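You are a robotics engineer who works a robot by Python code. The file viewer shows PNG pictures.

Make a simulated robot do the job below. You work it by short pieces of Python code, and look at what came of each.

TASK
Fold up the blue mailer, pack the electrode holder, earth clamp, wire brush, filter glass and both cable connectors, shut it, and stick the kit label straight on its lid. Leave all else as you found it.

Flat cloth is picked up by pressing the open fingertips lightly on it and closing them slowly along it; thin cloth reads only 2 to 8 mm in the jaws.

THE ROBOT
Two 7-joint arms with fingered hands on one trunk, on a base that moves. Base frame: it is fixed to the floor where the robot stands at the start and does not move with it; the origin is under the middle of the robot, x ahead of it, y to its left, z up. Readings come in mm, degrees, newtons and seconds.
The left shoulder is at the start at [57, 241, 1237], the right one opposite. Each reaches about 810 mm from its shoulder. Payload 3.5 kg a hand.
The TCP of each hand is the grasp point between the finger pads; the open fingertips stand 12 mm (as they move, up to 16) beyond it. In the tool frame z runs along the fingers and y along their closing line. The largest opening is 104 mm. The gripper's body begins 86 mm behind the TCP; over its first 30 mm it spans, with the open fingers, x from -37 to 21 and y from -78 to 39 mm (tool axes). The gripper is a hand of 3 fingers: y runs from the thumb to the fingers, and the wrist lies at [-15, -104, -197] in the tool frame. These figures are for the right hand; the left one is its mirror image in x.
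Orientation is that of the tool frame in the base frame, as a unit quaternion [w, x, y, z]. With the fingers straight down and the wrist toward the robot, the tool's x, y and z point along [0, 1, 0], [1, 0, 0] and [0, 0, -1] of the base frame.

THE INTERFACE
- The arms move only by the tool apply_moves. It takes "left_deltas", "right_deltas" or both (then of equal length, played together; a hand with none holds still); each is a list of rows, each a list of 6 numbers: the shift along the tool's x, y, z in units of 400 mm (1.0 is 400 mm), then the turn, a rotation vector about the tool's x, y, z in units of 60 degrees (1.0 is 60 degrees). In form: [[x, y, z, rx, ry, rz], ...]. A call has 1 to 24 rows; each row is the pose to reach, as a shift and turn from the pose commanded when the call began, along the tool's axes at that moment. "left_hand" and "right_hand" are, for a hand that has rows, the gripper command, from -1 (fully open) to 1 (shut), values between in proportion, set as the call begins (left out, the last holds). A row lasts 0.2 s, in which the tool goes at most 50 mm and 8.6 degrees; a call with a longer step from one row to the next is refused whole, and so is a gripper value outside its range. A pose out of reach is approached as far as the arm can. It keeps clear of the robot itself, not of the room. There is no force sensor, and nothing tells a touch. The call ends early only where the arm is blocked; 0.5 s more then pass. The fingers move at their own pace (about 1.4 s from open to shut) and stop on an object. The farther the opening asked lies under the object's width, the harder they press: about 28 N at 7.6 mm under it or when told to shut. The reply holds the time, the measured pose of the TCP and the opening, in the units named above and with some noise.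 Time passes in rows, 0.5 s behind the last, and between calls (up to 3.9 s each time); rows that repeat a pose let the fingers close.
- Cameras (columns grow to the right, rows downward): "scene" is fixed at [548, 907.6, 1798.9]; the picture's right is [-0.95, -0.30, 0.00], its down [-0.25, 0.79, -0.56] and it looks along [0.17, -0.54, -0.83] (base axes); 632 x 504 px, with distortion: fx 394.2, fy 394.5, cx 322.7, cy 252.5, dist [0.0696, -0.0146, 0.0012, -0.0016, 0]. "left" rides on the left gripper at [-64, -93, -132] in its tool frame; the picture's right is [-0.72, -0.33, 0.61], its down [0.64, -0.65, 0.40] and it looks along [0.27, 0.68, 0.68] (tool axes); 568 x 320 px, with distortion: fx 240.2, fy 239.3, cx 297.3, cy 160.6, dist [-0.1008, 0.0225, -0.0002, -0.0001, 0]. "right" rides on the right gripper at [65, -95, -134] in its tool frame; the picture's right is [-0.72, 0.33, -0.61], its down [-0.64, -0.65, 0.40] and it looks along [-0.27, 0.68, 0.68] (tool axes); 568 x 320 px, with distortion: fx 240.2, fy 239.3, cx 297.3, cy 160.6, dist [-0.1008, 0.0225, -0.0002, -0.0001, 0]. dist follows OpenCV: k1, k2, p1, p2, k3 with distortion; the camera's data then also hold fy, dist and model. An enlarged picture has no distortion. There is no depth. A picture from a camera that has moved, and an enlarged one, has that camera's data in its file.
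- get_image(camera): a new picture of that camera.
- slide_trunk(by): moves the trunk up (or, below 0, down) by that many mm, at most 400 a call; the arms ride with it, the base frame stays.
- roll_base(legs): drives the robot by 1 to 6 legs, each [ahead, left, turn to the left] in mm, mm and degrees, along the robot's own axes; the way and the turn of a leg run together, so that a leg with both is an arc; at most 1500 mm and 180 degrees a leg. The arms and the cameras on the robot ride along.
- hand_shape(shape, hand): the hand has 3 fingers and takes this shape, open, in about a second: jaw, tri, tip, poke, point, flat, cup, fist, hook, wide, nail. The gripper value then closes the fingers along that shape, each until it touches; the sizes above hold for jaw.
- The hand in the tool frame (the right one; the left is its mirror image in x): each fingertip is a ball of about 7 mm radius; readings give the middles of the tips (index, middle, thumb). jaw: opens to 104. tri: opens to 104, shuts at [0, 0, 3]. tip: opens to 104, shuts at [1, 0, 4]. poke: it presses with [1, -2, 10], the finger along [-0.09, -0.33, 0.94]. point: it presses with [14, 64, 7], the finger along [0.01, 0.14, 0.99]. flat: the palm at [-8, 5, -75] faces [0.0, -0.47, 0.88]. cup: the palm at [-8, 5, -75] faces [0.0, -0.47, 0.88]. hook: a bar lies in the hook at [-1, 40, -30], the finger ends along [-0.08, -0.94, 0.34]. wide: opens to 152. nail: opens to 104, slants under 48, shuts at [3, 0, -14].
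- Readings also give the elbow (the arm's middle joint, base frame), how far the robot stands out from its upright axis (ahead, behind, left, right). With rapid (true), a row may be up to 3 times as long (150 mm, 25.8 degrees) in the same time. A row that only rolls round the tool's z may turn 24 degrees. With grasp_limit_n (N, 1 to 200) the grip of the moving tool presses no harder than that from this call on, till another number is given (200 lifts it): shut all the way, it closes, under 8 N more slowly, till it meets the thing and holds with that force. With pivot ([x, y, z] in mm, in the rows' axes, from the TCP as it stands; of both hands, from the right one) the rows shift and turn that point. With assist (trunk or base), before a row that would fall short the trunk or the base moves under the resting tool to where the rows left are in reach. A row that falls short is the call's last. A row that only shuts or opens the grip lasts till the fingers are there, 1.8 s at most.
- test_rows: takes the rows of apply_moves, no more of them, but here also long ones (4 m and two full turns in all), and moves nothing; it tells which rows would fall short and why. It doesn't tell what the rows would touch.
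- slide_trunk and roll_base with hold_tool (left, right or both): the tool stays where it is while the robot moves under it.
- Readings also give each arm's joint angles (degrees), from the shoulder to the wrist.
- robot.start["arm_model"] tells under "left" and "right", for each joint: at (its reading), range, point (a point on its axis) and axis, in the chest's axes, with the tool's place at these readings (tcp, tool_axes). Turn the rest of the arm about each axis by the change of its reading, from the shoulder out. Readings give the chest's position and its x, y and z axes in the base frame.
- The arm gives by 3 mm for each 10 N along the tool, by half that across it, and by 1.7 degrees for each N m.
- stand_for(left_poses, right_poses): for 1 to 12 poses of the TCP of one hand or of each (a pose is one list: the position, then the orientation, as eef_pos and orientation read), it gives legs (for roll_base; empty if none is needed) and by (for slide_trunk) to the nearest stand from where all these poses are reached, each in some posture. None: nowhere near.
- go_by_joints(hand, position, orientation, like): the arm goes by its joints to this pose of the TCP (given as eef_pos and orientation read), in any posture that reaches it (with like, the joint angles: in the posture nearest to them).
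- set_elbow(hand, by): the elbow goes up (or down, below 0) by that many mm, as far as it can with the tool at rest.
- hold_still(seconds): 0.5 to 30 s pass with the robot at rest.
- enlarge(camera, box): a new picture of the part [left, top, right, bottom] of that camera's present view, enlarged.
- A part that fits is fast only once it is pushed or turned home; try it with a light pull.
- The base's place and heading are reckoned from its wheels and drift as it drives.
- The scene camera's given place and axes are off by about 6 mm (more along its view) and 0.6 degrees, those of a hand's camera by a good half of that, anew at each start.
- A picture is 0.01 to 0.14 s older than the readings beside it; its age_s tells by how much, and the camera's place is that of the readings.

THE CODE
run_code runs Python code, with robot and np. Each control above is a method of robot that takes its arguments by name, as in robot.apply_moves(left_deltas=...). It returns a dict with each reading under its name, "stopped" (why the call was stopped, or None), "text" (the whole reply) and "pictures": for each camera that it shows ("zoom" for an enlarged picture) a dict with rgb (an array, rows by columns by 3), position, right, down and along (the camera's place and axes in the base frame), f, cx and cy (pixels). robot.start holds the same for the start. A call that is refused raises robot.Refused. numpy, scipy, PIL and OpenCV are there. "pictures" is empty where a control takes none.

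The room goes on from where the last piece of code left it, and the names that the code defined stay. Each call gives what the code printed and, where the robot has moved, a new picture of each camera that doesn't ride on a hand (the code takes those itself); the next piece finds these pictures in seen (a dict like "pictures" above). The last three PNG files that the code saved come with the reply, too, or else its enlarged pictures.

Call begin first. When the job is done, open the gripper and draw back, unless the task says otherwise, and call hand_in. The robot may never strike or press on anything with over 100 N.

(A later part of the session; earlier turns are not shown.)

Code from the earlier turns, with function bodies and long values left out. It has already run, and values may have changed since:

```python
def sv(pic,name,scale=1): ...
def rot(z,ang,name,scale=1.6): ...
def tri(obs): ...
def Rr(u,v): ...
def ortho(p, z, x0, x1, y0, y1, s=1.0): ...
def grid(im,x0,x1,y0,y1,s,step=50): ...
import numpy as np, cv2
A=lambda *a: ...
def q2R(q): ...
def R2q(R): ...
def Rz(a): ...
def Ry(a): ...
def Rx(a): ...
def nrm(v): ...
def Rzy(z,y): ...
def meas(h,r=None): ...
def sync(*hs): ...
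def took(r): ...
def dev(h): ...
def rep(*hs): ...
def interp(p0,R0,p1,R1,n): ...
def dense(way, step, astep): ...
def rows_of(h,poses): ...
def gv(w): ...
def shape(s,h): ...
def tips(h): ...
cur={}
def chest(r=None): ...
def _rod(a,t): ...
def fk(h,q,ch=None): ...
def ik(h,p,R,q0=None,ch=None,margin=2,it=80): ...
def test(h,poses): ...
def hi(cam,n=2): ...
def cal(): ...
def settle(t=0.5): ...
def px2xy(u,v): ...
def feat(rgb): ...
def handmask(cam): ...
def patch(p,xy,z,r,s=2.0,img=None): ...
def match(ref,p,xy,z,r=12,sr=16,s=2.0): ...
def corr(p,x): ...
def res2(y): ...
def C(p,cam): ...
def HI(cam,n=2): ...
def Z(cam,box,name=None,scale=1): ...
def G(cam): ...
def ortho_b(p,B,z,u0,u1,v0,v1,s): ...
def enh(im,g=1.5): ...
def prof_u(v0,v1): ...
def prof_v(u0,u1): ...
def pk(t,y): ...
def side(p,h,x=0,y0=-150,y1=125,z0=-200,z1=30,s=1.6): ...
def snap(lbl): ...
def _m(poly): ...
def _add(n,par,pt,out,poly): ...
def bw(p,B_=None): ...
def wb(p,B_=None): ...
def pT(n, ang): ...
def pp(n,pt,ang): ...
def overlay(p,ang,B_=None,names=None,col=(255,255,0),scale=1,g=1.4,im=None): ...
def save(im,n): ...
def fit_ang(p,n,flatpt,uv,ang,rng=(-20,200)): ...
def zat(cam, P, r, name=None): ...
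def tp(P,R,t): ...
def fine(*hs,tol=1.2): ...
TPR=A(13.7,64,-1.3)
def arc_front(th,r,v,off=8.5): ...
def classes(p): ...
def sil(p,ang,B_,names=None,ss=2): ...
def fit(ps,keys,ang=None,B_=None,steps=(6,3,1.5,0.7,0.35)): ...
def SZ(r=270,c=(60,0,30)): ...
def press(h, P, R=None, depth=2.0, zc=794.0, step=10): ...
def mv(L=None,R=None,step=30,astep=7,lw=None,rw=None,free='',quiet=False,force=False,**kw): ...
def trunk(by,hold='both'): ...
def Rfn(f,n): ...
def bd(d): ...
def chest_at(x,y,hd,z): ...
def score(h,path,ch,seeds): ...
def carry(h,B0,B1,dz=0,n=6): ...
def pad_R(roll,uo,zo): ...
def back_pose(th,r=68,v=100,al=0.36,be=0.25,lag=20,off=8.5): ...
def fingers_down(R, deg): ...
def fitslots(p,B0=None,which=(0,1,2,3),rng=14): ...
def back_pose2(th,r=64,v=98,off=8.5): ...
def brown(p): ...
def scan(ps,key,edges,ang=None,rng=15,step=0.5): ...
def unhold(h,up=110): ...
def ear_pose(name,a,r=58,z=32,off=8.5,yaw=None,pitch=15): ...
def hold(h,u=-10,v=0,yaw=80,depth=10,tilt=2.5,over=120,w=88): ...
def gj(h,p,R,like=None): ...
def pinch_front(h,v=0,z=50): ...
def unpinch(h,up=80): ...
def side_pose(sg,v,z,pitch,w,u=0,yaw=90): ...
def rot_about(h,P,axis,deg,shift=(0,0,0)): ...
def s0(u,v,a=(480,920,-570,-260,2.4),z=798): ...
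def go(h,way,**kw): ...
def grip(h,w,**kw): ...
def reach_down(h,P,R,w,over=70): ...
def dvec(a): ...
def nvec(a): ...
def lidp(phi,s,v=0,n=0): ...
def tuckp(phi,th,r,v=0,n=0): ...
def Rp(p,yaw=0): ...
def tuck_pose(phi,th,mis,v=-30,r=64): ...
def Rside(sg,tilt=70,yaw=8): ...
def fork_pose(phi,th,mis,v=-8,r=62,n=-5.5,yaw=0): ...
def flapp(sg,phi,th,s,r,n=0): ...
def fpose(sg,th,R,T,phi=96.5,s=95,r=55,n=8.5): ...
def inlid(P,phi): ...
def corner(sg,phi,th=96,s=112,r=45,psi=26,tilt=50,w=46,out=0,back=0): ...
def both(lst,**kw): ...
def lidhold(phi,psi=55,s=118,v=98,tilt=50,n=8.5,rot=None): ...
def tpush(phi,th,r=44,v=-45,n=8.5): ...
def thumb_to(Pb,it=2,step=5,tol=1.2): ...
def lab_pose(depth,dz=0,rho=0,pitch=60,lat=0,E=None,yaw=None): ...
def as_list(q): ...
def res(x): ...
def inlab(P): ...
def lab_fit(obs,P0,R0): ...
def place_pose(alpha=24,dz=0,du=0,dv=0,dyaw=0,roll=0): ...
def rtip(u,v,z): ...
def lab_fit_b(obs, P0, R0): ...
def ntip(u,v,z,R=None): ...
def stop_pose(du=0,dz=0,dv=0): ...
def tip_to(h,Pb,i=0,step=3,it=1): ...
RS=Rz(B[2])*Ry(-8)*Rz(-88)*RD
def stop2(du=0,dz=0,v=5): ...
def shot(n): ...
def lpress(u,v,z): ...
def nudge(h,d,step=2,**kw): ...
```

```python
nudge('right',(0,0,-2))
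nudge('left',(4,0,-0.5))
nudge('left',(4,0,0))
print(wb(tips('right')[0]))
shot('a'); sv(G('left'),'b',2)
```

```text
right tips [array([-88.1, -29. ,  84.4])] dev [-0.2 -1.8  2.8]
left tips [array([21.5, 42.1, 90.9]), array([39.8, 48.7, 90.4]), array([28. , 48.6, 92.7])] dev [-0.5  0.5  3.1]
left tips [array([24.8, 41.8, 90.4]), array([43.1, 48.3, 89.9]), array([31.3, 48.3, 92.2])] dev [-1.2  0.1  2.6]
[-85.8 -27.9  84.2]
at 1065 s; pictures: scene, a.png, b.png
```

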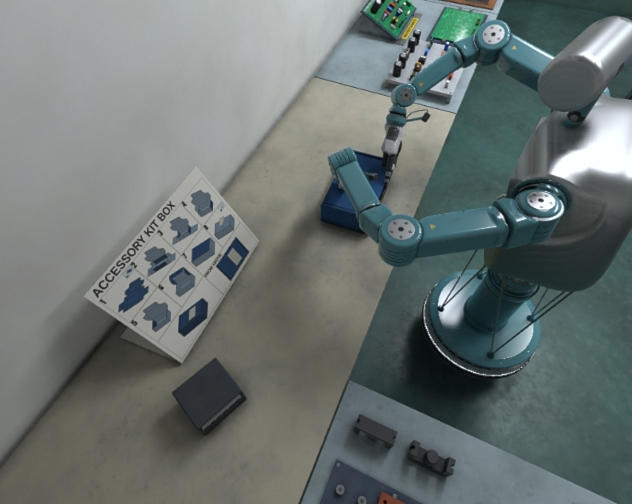

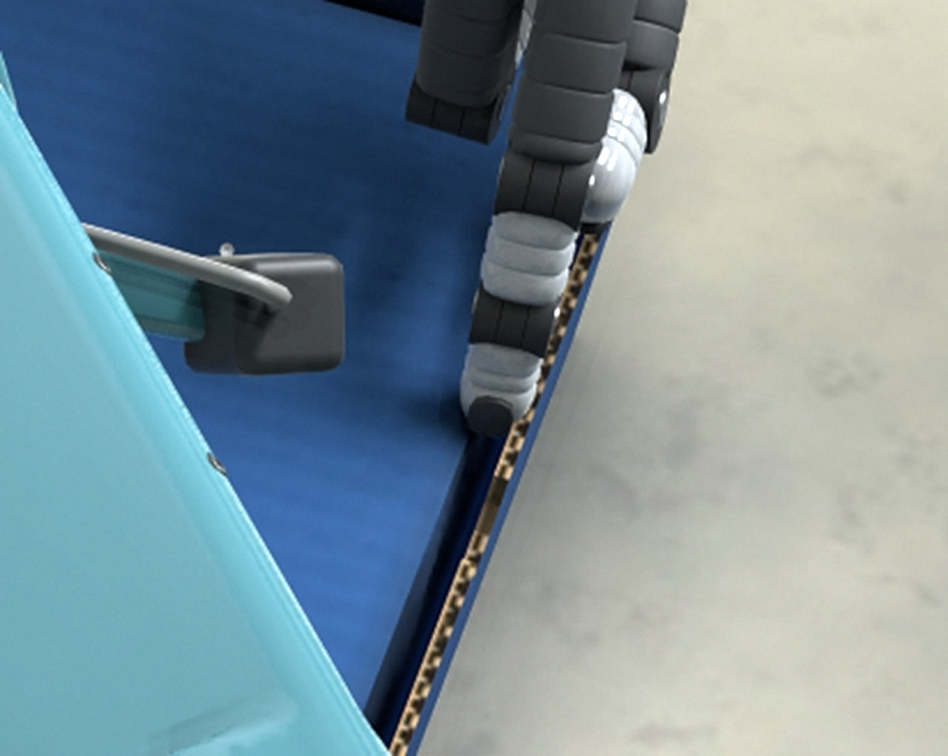

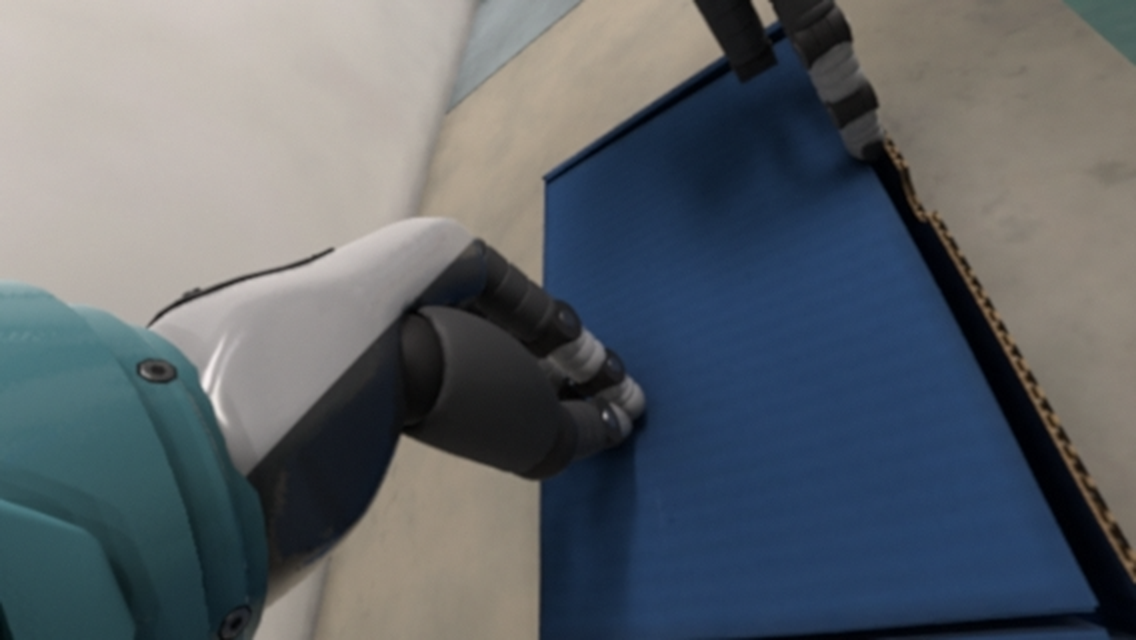

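```python
nudge('left',(0,0,-3))
nudge('left',(4,0,0))
nudge('left',(4,0,0))
print(wb(tips('right')[0]), dev('right'))
shot('a'); sv(G('left'),'b',2)
```

```text
left tips [array([24.6, 42. , 90.2]), array([43.4, 48. , 89.8]), array([31.6, 48. , 92.1])] dev [-0.9 -0.2  5.5]
left tips [array([28.6, 42.1, 90.9]), array([47.4, 48.1, 90.5]), array([35.6, 48.1, 92.8])] dev [-0.9 -0.1  6.2]
left tips [array([32.4, 42.6, 90.6]), array([51.2, 48.5, 90.2]), array([39.4, 48.5, 92.5])] dev [-1.   0.4  5.9]
[-86.3 -27.9  83.8] (array([2.5, 0.3, 2.5]), array([ 0.5, -0.1, -1. ]))
at 1067 s; pictures: scene, a.png, b.png
```

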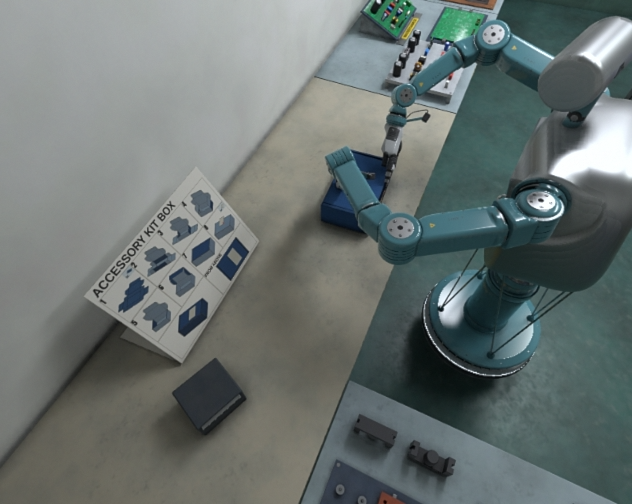

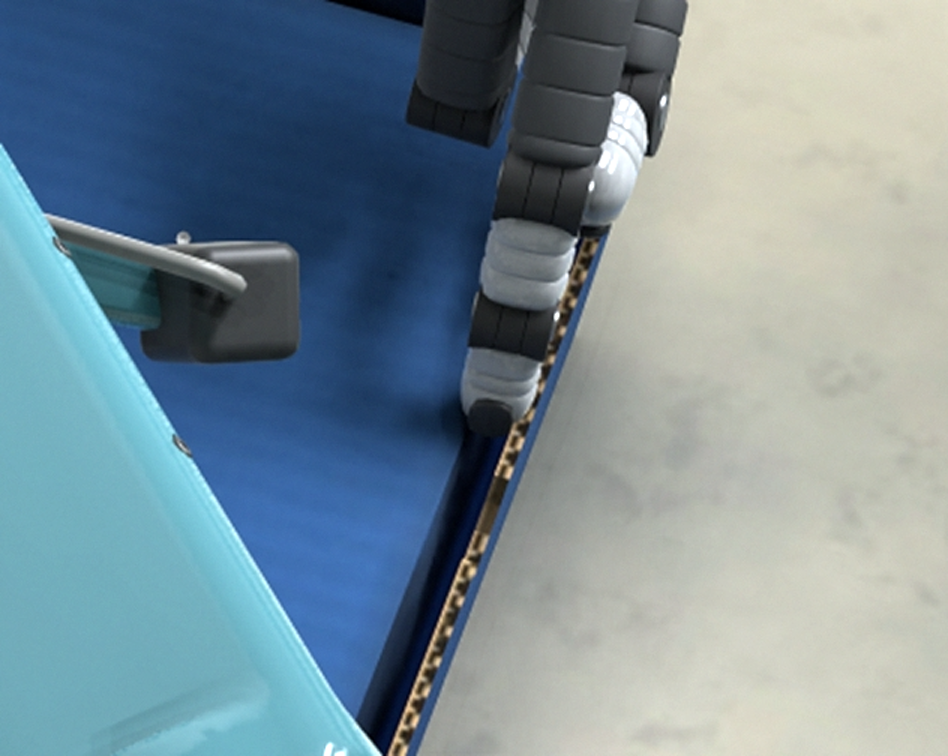

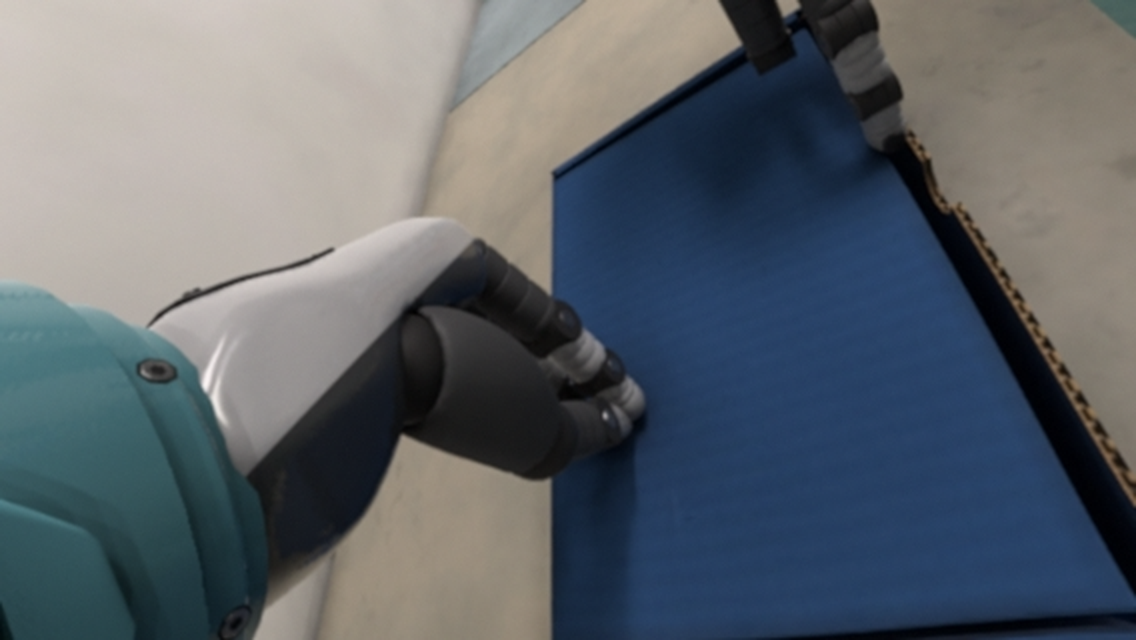

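```python
nudge('left',(0,0,3))
nudge('right',(1,0,1.0))
nudge('right',(0,14,0),step=3)
nudge('right',(0,12,0),step=3)
shot('a')
nudge('right',(0,0,-3))
shot('c'); sv(G('left'),'b',2)
```

```text
left tips [array([33.2, 43.5, 90.9]), array([52. , 49.5, 90.5]), array([40.2, 49.5, 92.8])] dev [-0.2  1.3  3.2]
right tips [array([-87.3, -28.5,  83. ])] dev [ 0.9 -0.1  0.8]
right tips [array([-88.7, -16.8,  82.5])] dev [-0.  -1.3  0.5]
right tips [array([-87.6,  -2.4,  82.3])] dev [ 0.6 -0.6 -0. ]
right tips [array([-88.6,  -2.1,  80. ])] dev [-0.5 -0.3  0.8]
at 1072 s; pictures: scene, a.png, c.png, b.png
```

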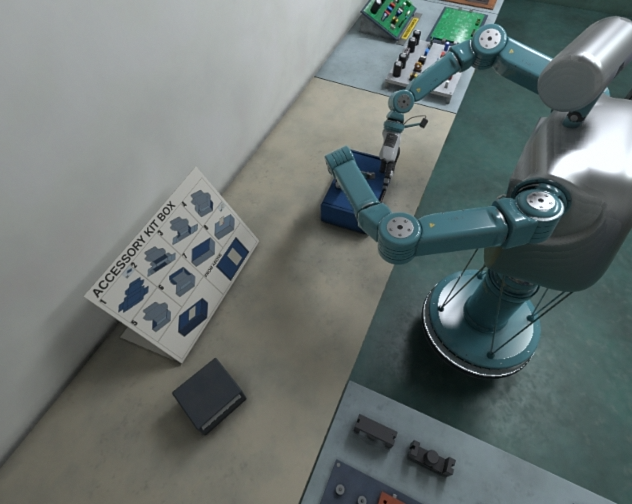

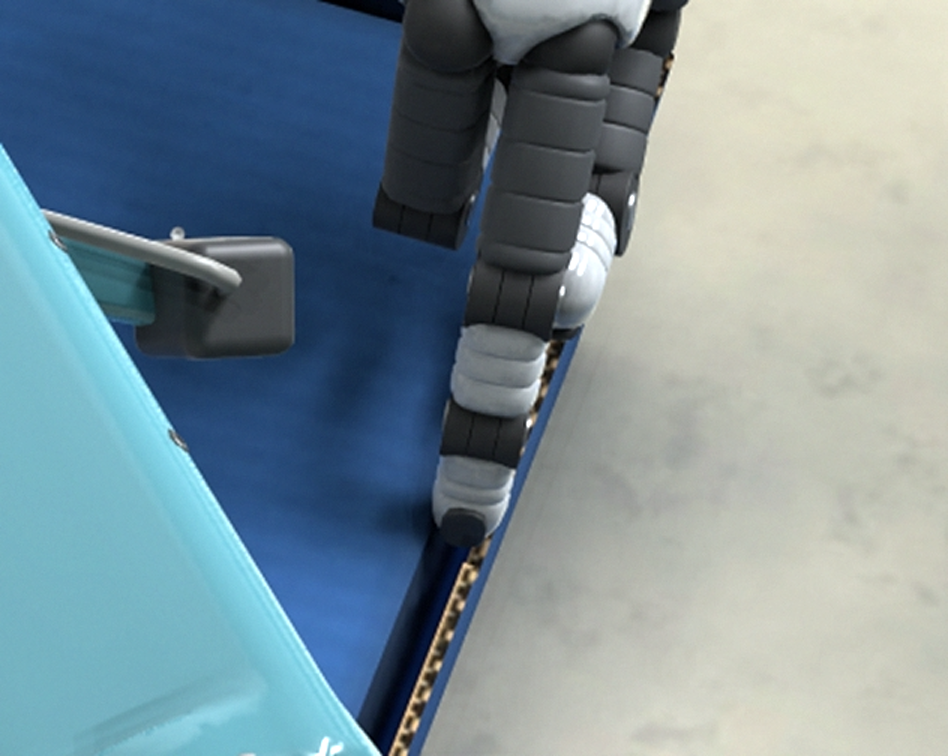

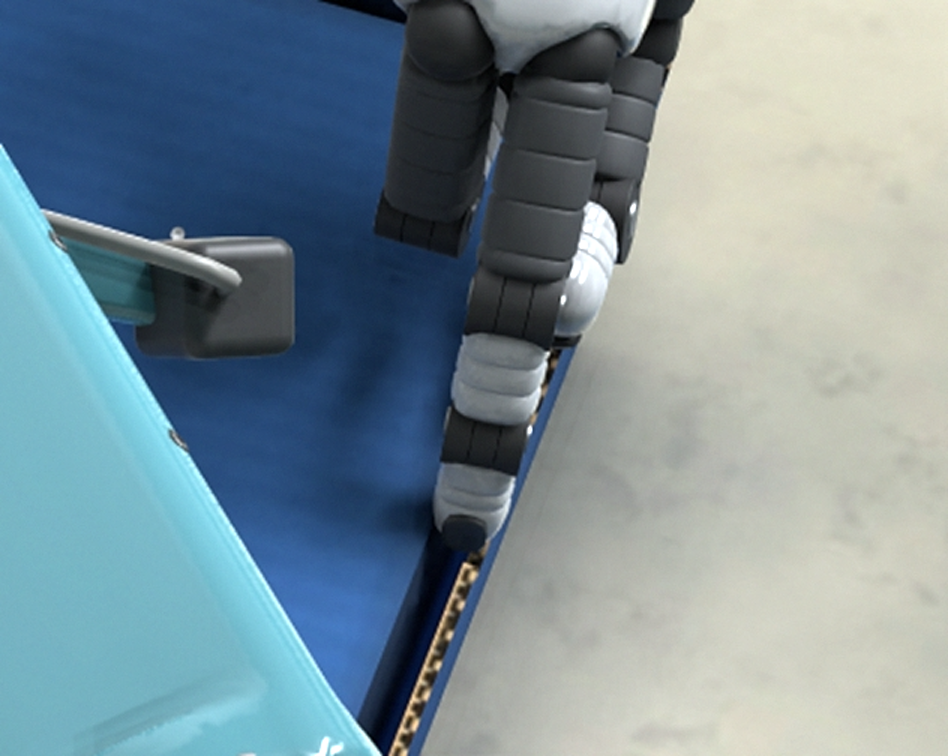

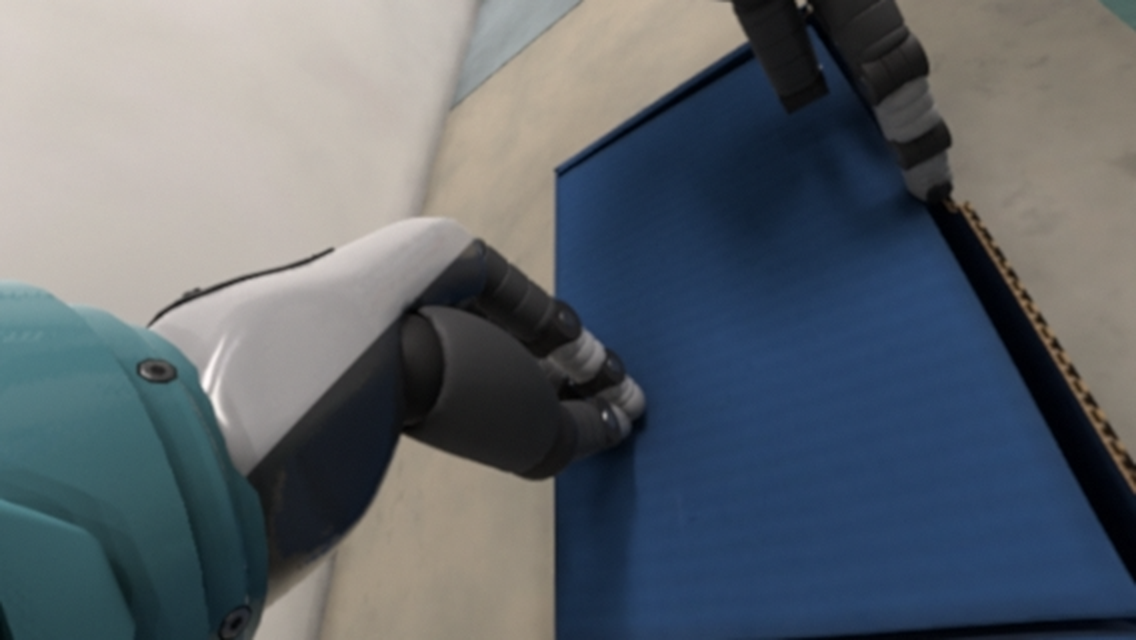

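```python
nudge('left',(0,0,25),step=6)
print(np.round(RS,2)); 
for a in [(14,45),(14,0),(3,0)]:
    print(test('left',[stop2(*a)]))
shot('a'); sv(G('left'),'b',2)
```

```text
left tips [array([ 35.5,  42.5, 112.3]), array([ 53.5,  49.1, 112.1]), array([ 41.7,  49. , 114.4])] dev [ 1.3  0.8 -0.2]
Traceback (most recent call last):
  File "code214", line 2, in <module>
    print(np.round(RS,2));
          ~~~~~~~~^^^^^^
TypeError: Argument 'other' has incorrect type (expected scipy.spatial.transform._rotation.Rotation, got float)
at 1073 s; pictures: scene
```

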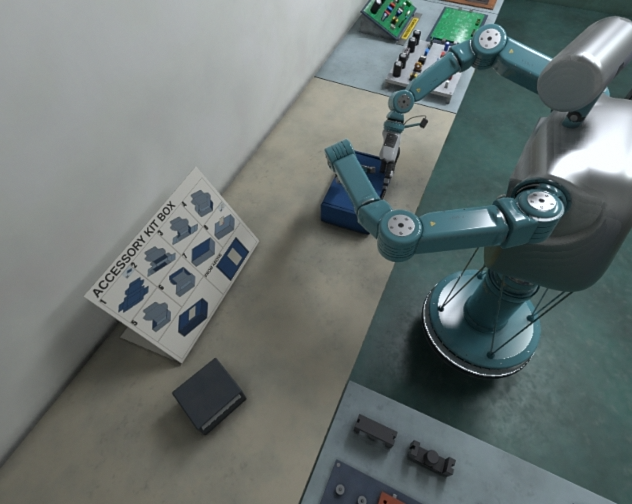

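```python
print(np.round(RS.as_matrix(),2)); 
for a in [(14,50),(14,0),(3,0)]:
    p,R=stop2(*a); print(p, ik('left',p,R,np.array([96,46,-86,88,98,-54,-22.])))
shot('a'); sv(G('left'),'b',2)
```

```text
[[ 1.  -0.   0.1]
 [-0.  -1.  -0. ]
 [ 0.1  0.  -1. ]]
[820.6   7.3 898.8] (array([ 98.2,  26.4, -80. ,  50.4, 109. , -66.2, -61. ]), 0.10418728705830216)
[820.6   7.3 848.8] (array([ 93.3,  25.6, -80.5,  48.8, 108.7, -62.1, -64.4]), 0.19019146541566603)
[809.6   7.8 848.8] (array([ 93. ,  28.4, -81.1,  54.8, 107.7, -60.6, -61. ]), 0.061299080410828204)
at 1073 s; pictures: a.png, b.png
```

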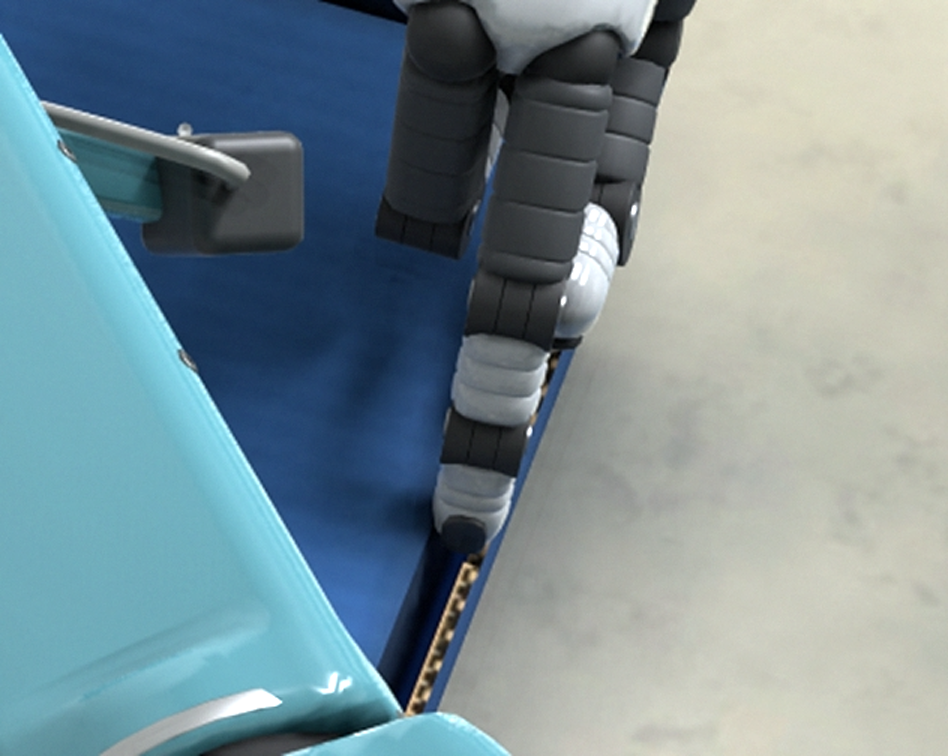

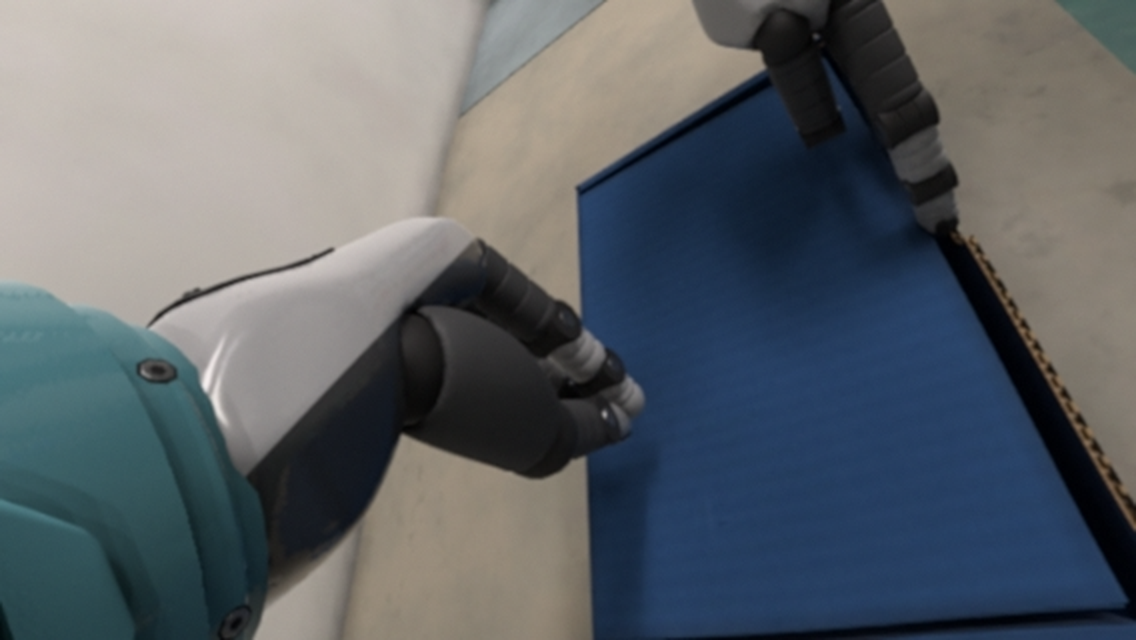

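```python
sync('left')
mv(L=stop2(14,52,0),step=20)
mv(L=stop2(14,0,0),step=12)
mv(L=stop2(3,0,0),step=4)
print([np.round(wb(t),1) for t in tips('left')], wb(tips('right')[0]))
shot('a'); sv(G('left'),'b',2)
```

```text
L pos [819.4   4.5 899.9] dev [-1.   2.2 -0.9] ang [-0.1 -0.  -0.1] w 0.0 j [ 97  26 -78  50 108 -66 -61]
L pos [818.7   3.3 847.7] dev [-1.7  1.  -1.1] ang [-0.1 -0.   0.1] w 0.0 j [ 92  25 -78  48 106 -63 -64]
L pos [808.    3.5 849. ] dev [-1.4  0.7  0.2] ang [-0.1 -0.2  0.1] w 0.0 j [ 92  28 -81  55 107 -60 -61]
[array([90.4,  6.8, 65. ]), array([109.3,   7.5,  67.5]), array([97.9, 11.1, 68.2])] [-88.6  -2.1  79.7]
at 1077 s; pictures: scene, a.png, b.png
```

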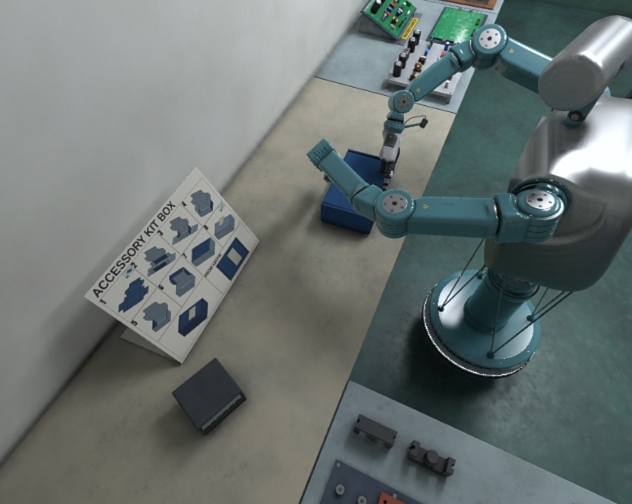

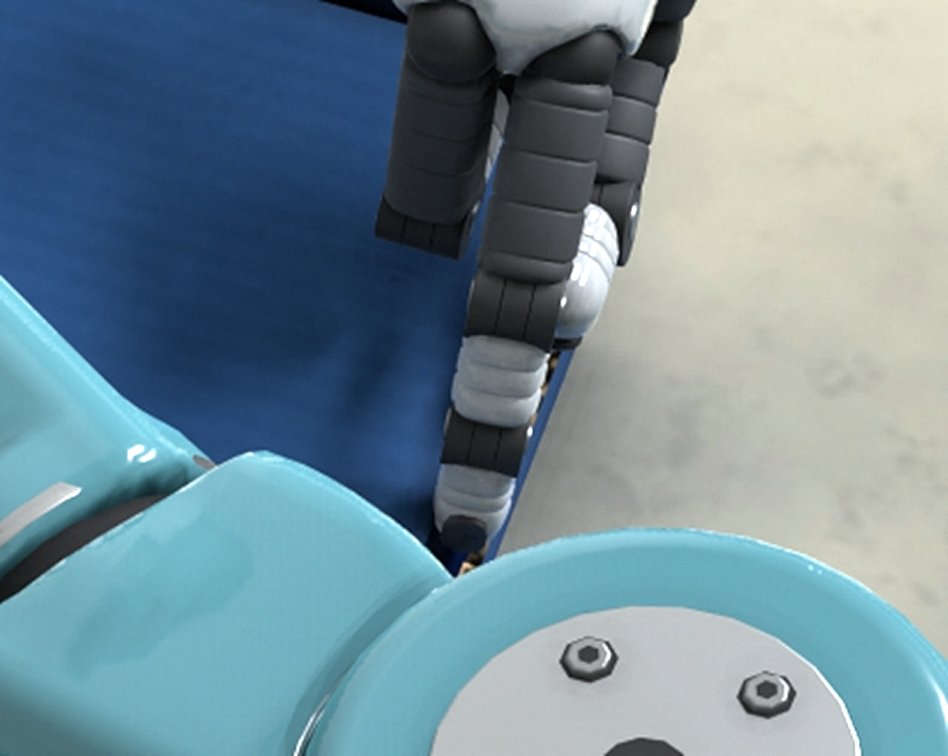

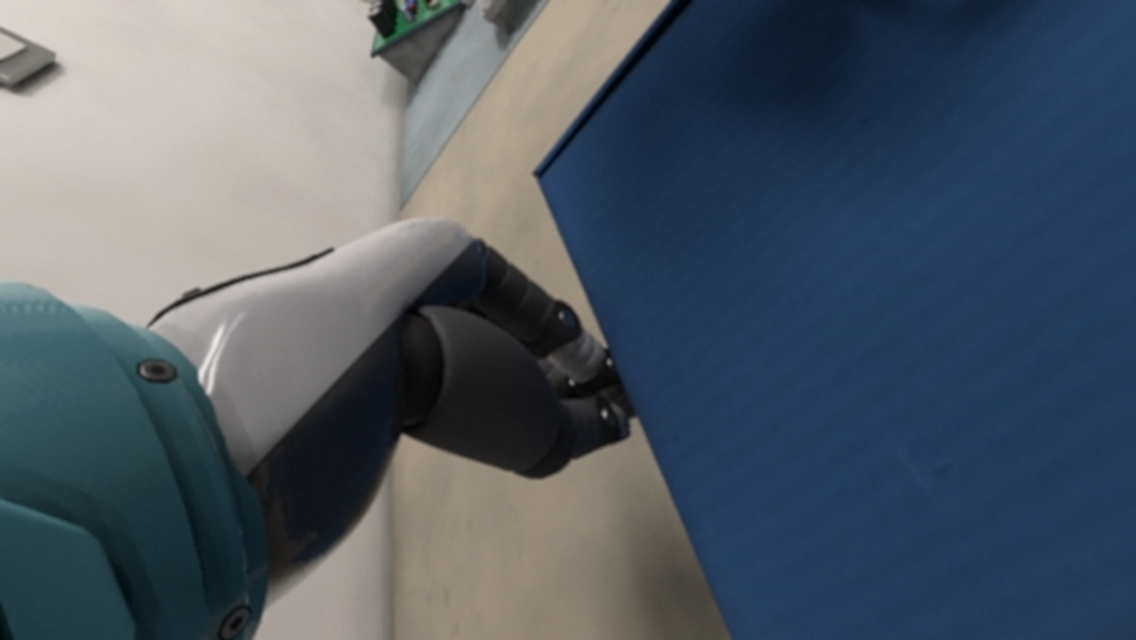

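```python
def st():
    print('L tip',np.round(wb(tips('left')[0]),1),'dev',np.round(dev('left')[0],1),np.round(dev('left')[1],1),'| R tip',np.round(wb(tips('right')[0]),1),'dev',np.round(dev('right')[0],1),np.round(dev('right')[1],1))
def nud2(dl,dr,step=2):
    pl,Rl=cur['left']; pr,Rr=cur['right']
    mv(L=(pl+bd(A(*dl)),Rl),R=(pr+bd(A(*dr)),Rr),step=step,quiet=True); st()
st()
nud2((-3,0,0),(2,0,-1))
nud2((-3,0,0),(2,0,0))
shot('a'); sv(G('right'),'b',2)
```

```text
L tip [90.4  6.8 65. ] dev [-1.4  0.7  0.2] [-0.1 -0.2  0.1] | R tip [-88.6  -2.1  79.7] dev [-0.  -0.8  1.2] [0.1 0.1 0. ]
L tip [88.7  7.4 65. ] dev [-0.1  1.3  0.2] [-0.1 -0.   0.1] | R tip [-88.5  -2.4  77.3] dev [-0.6 -0.6 -0.3] [ 0.2 -0.   0.2]
L tip [86.8  7.8 64.8] dev [1.1 1.6 0. ] [-0.  -0.2  0.3] | R tip [-88.7  -2.3  78.4] dev [-2.3 -0.3  0.5] [0.5 0.3 0.7]
at 1079 s; pictures: scene, a.png, b.png
```

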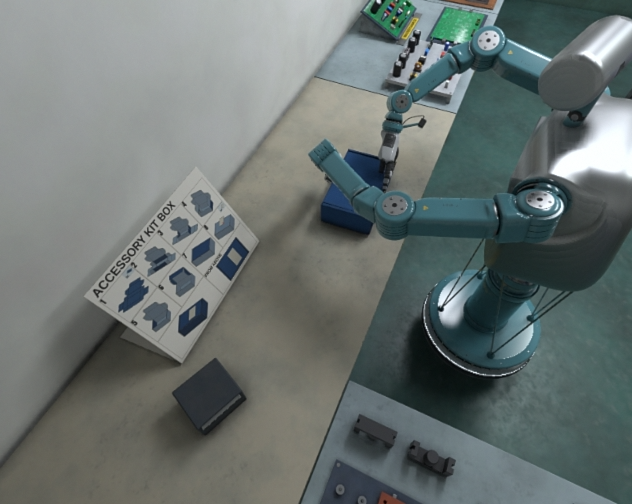

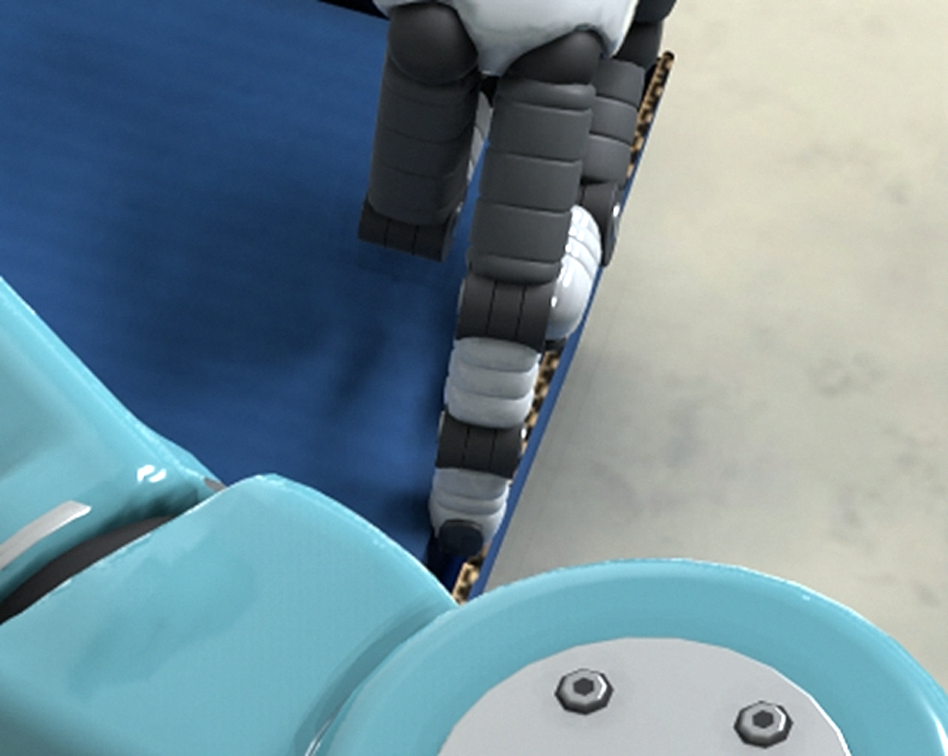

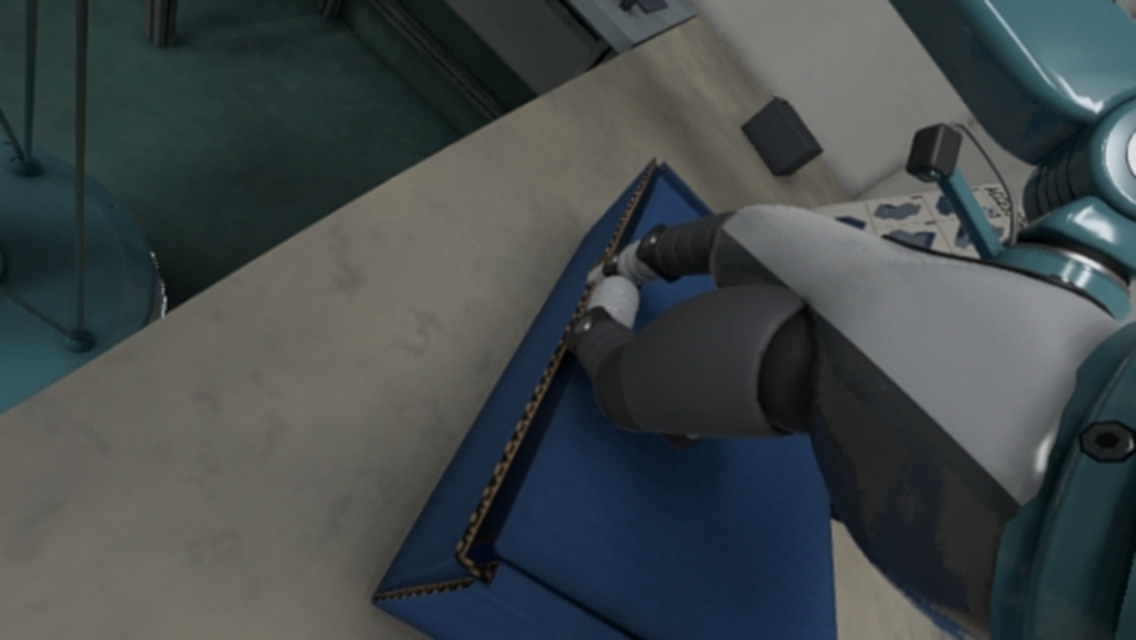

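```python
nud2((0,0,0),(0,0,-2))
nud2((-1.5,0,0),(2,0,0))
nud2((0,0,0),(0,0,4))
nud2((0,0,0),(0,0,4))
nud2((0,0,0),(0,0,4))
shot('a'); sv(G('right'),'b',2)
```

```text
L tip [86.8  7.8 64.9] dev [1.1 1.7 0.1] [-0.1 -0.2  0.4] | R tip [-88.5  -1.5  77.5] dev [-1.9  0.6  1.3] [0.7 0.3 0.8]
L tip [86.4  7.7 65.1] dev [2.1 1.5 0.3] [-0.1 -0.2  0.5] | R tip [-89.8  -3.   78.1] dev [-3.9  1.   0.6] [0.8 0.4 1.4]
L tip [86.5  7.7 65. ] dev [2.2 1.5 0.2] [-0.1 -0.2  0.5] | R tip [-87.9  -2.7  77.9] dev [-3.9  0.4 -1.4] [0.1 0.5 1.5]
L tip [86.4  7.8 65. ] dev [2.2 1.6 0.2] [-0.1 -0.2  0.5] | R tip [-87.5  -1.2  79.9] dev [-3.4  1.9 -3.2] [-0.1  0.5  1.6]
L tip [86.5  7.7 65. ] dev [2.2 1.5 0.2] [-0.1 -0.2  0.5] | R tip [-88.6  -2.9  83.3] dev [-4.6 -0.5 -3.6] [-0.3  0.5  1.6]
at 1083 s; pictures: scene, a.png, b.png
```

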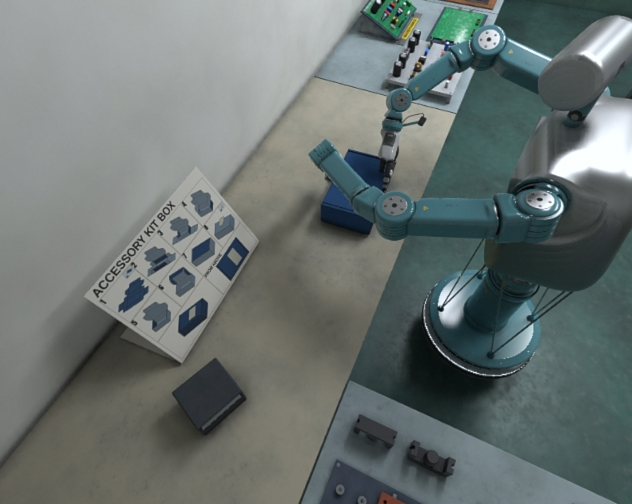

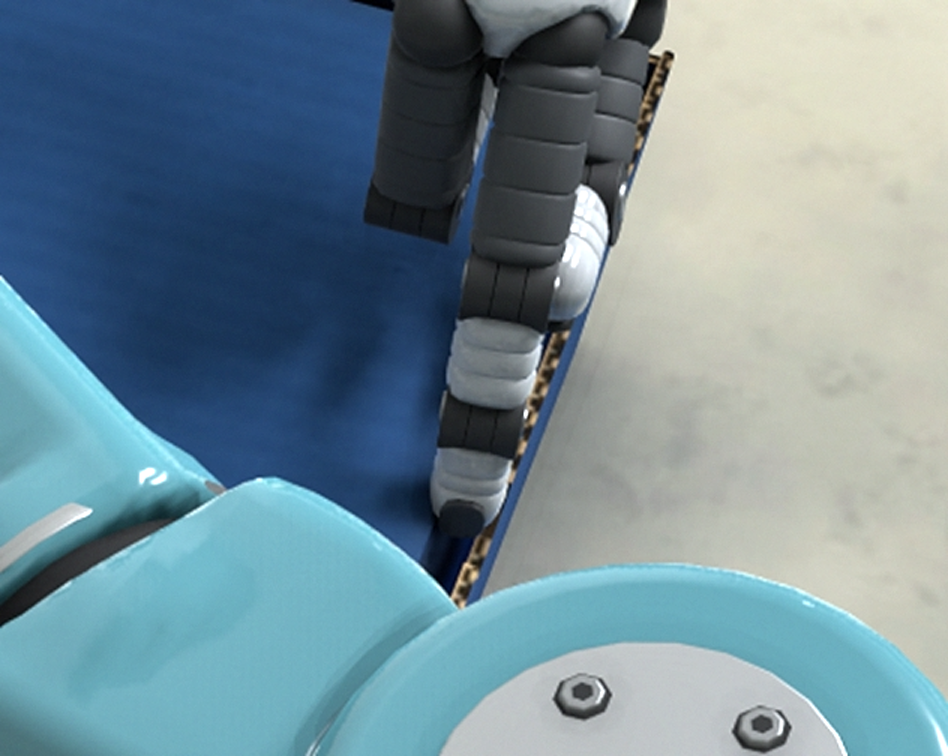

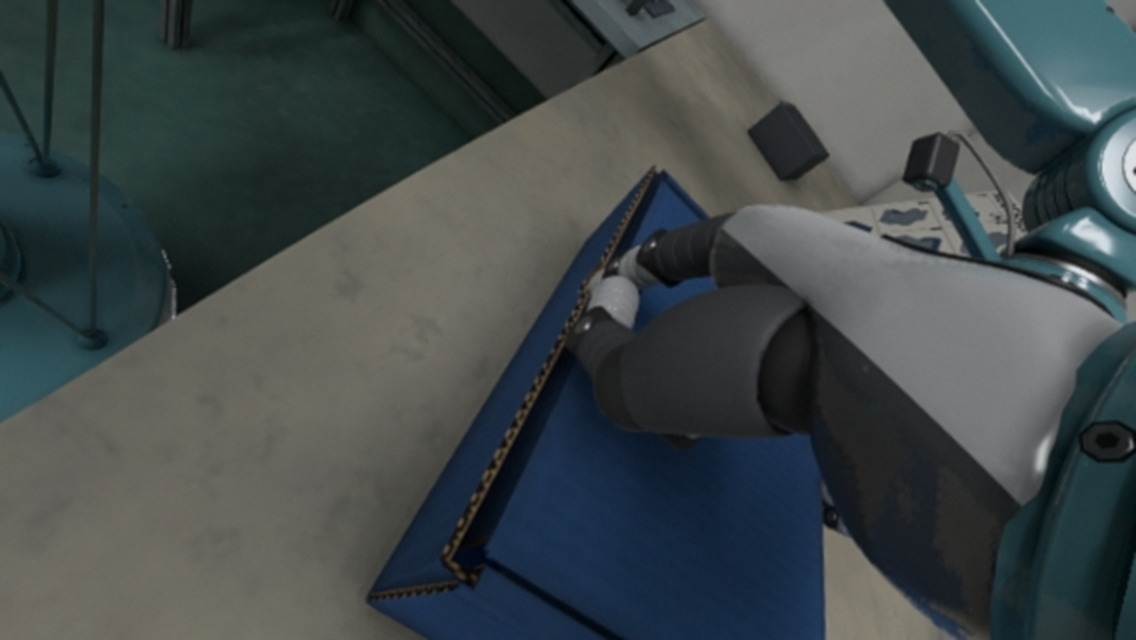

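```python
nud2((0,0,0),(0,0,5))
nud2((0,0,0),(0.3,0,5))
nud2((0,0,0),(0.5,0,5))
shot('a'); sv(G('right'),'b',2)
```

```text
L tip [86.5  7.7 65. ] dev [2.2 1.5 0.2] [-0.1 -0.2  0.5] | R tip [-87.7  -2.2  90.4] dev [-5.   0.2 -2.3] [-0.2  0.3  1.5]
L tip [86.4  7.7 65. ] dev [2.1 1.5 0.2] [-0.1 -0.2  0.5] | R tip [-88.2  -4.5  95. ] dev [-4.8 -0.6 -2.4] [-0.1  0.6  1.7]
L tip [85.8  8.3 65.5] dev [1.6 2.1 0.7] [-0.1 -0.2  0.5] | R tip [-87.9  -2.4 102.2] dev [-4.8  0.2 -1.6] [0.  0.4 1.5]
at 1086 s; pictures: scene, a.png, b.png
```

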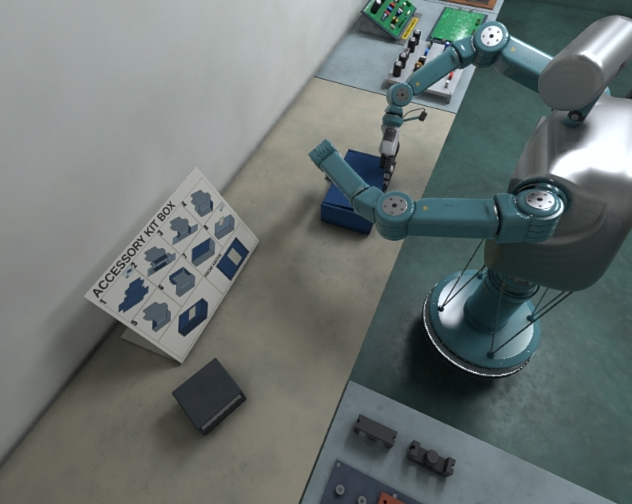

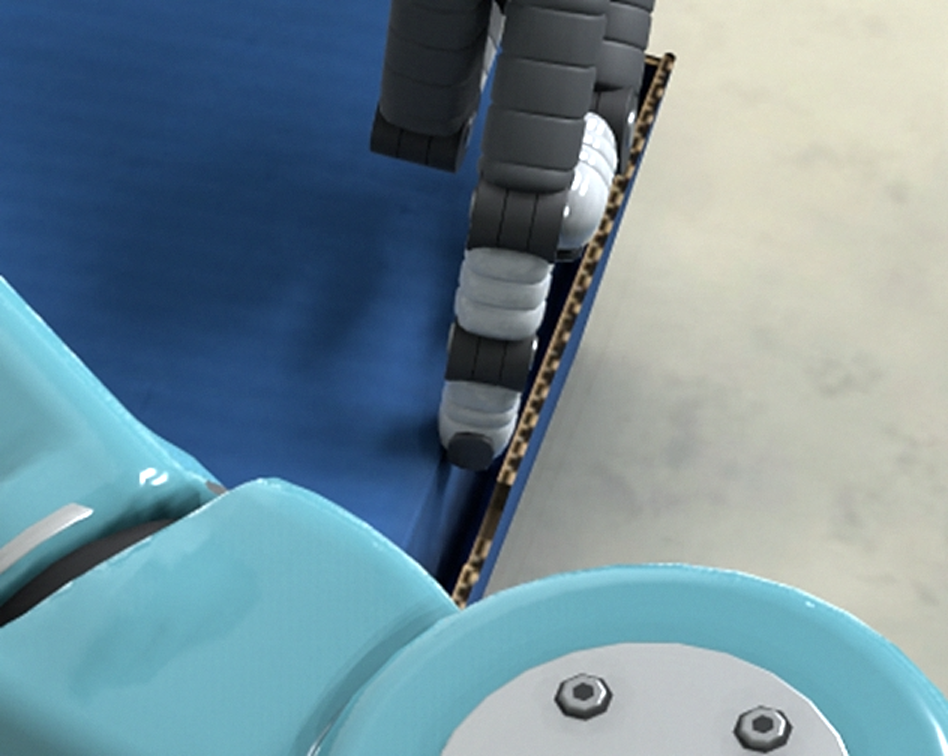

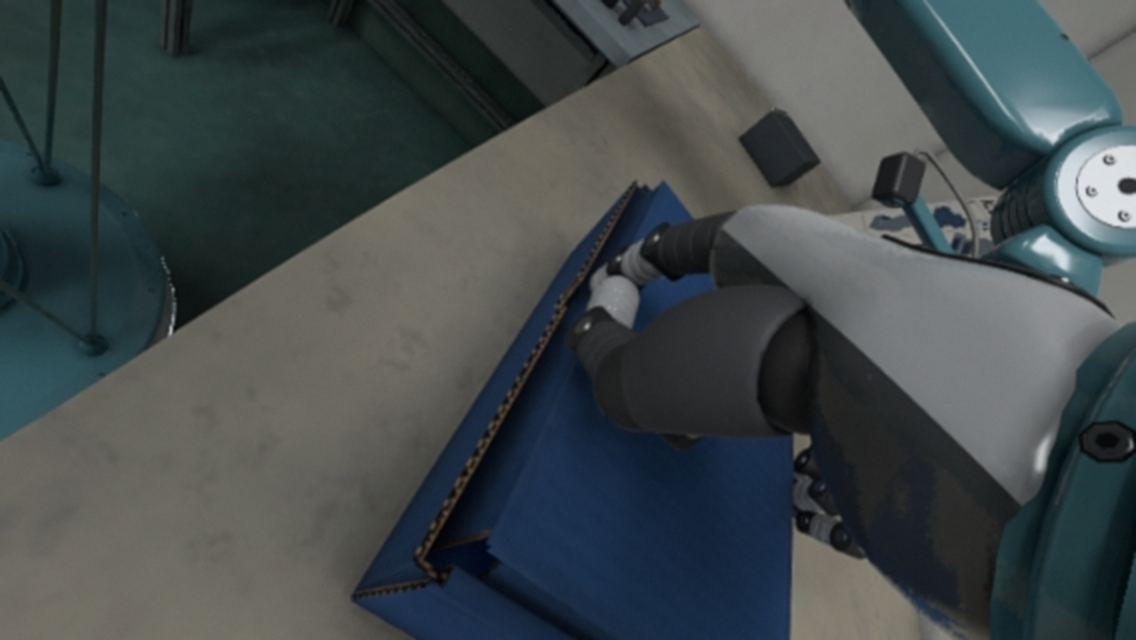

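```python
def arc_r(dphi,n=4,H=A(79,0,83)):
    p,R=cur['right']; t=wb(p+R.apply(TPR)); r=t-H; way=[]
    for k in range(1,n+1):
        a=np.radians(dphi*k/n)
        r2=A(r[0]*np.cos(a)+r[2]*np.sin(a),r[1],-r[0]*np.sin(a)+r[2]*np.cos(a))
        way.append((p+bd(r2-r),R))
    go('right',way,step=4,quiet=True); st()
arc_r(6); arc_r(5); arc_r(5)
shot('a'); sv(G('right'),'b',2)
```

```text
L tip [85.9  8.4 65.5] dev [1.7 2.2 0.7] [-0.1 -0.2  0.4] | R tip [-84.3  -2.4 118.3] dev [-4.7  0.7 -1.8] [0.  0.4 1.4]
L tip [85.9  8.3 65.5] dev [1.7 2.1 0.7] [-0.1 -0.2  0.4] | R tip [-82.4  -2.8 131.8] dev [-5.1  0.3 -2. ] [0.1 0.5 1.9]
L tip [85.9  8.3 65.5] dev [1.7 2.1 0.7] [-0.1 -0.2  0.5] | R tip [-75.4  -1.9 146. ] dev [-4.3  0.1 -0.7] [0.5 0.4 1.6]
at 1090 s; pictures: scene, a.png, b.png
```

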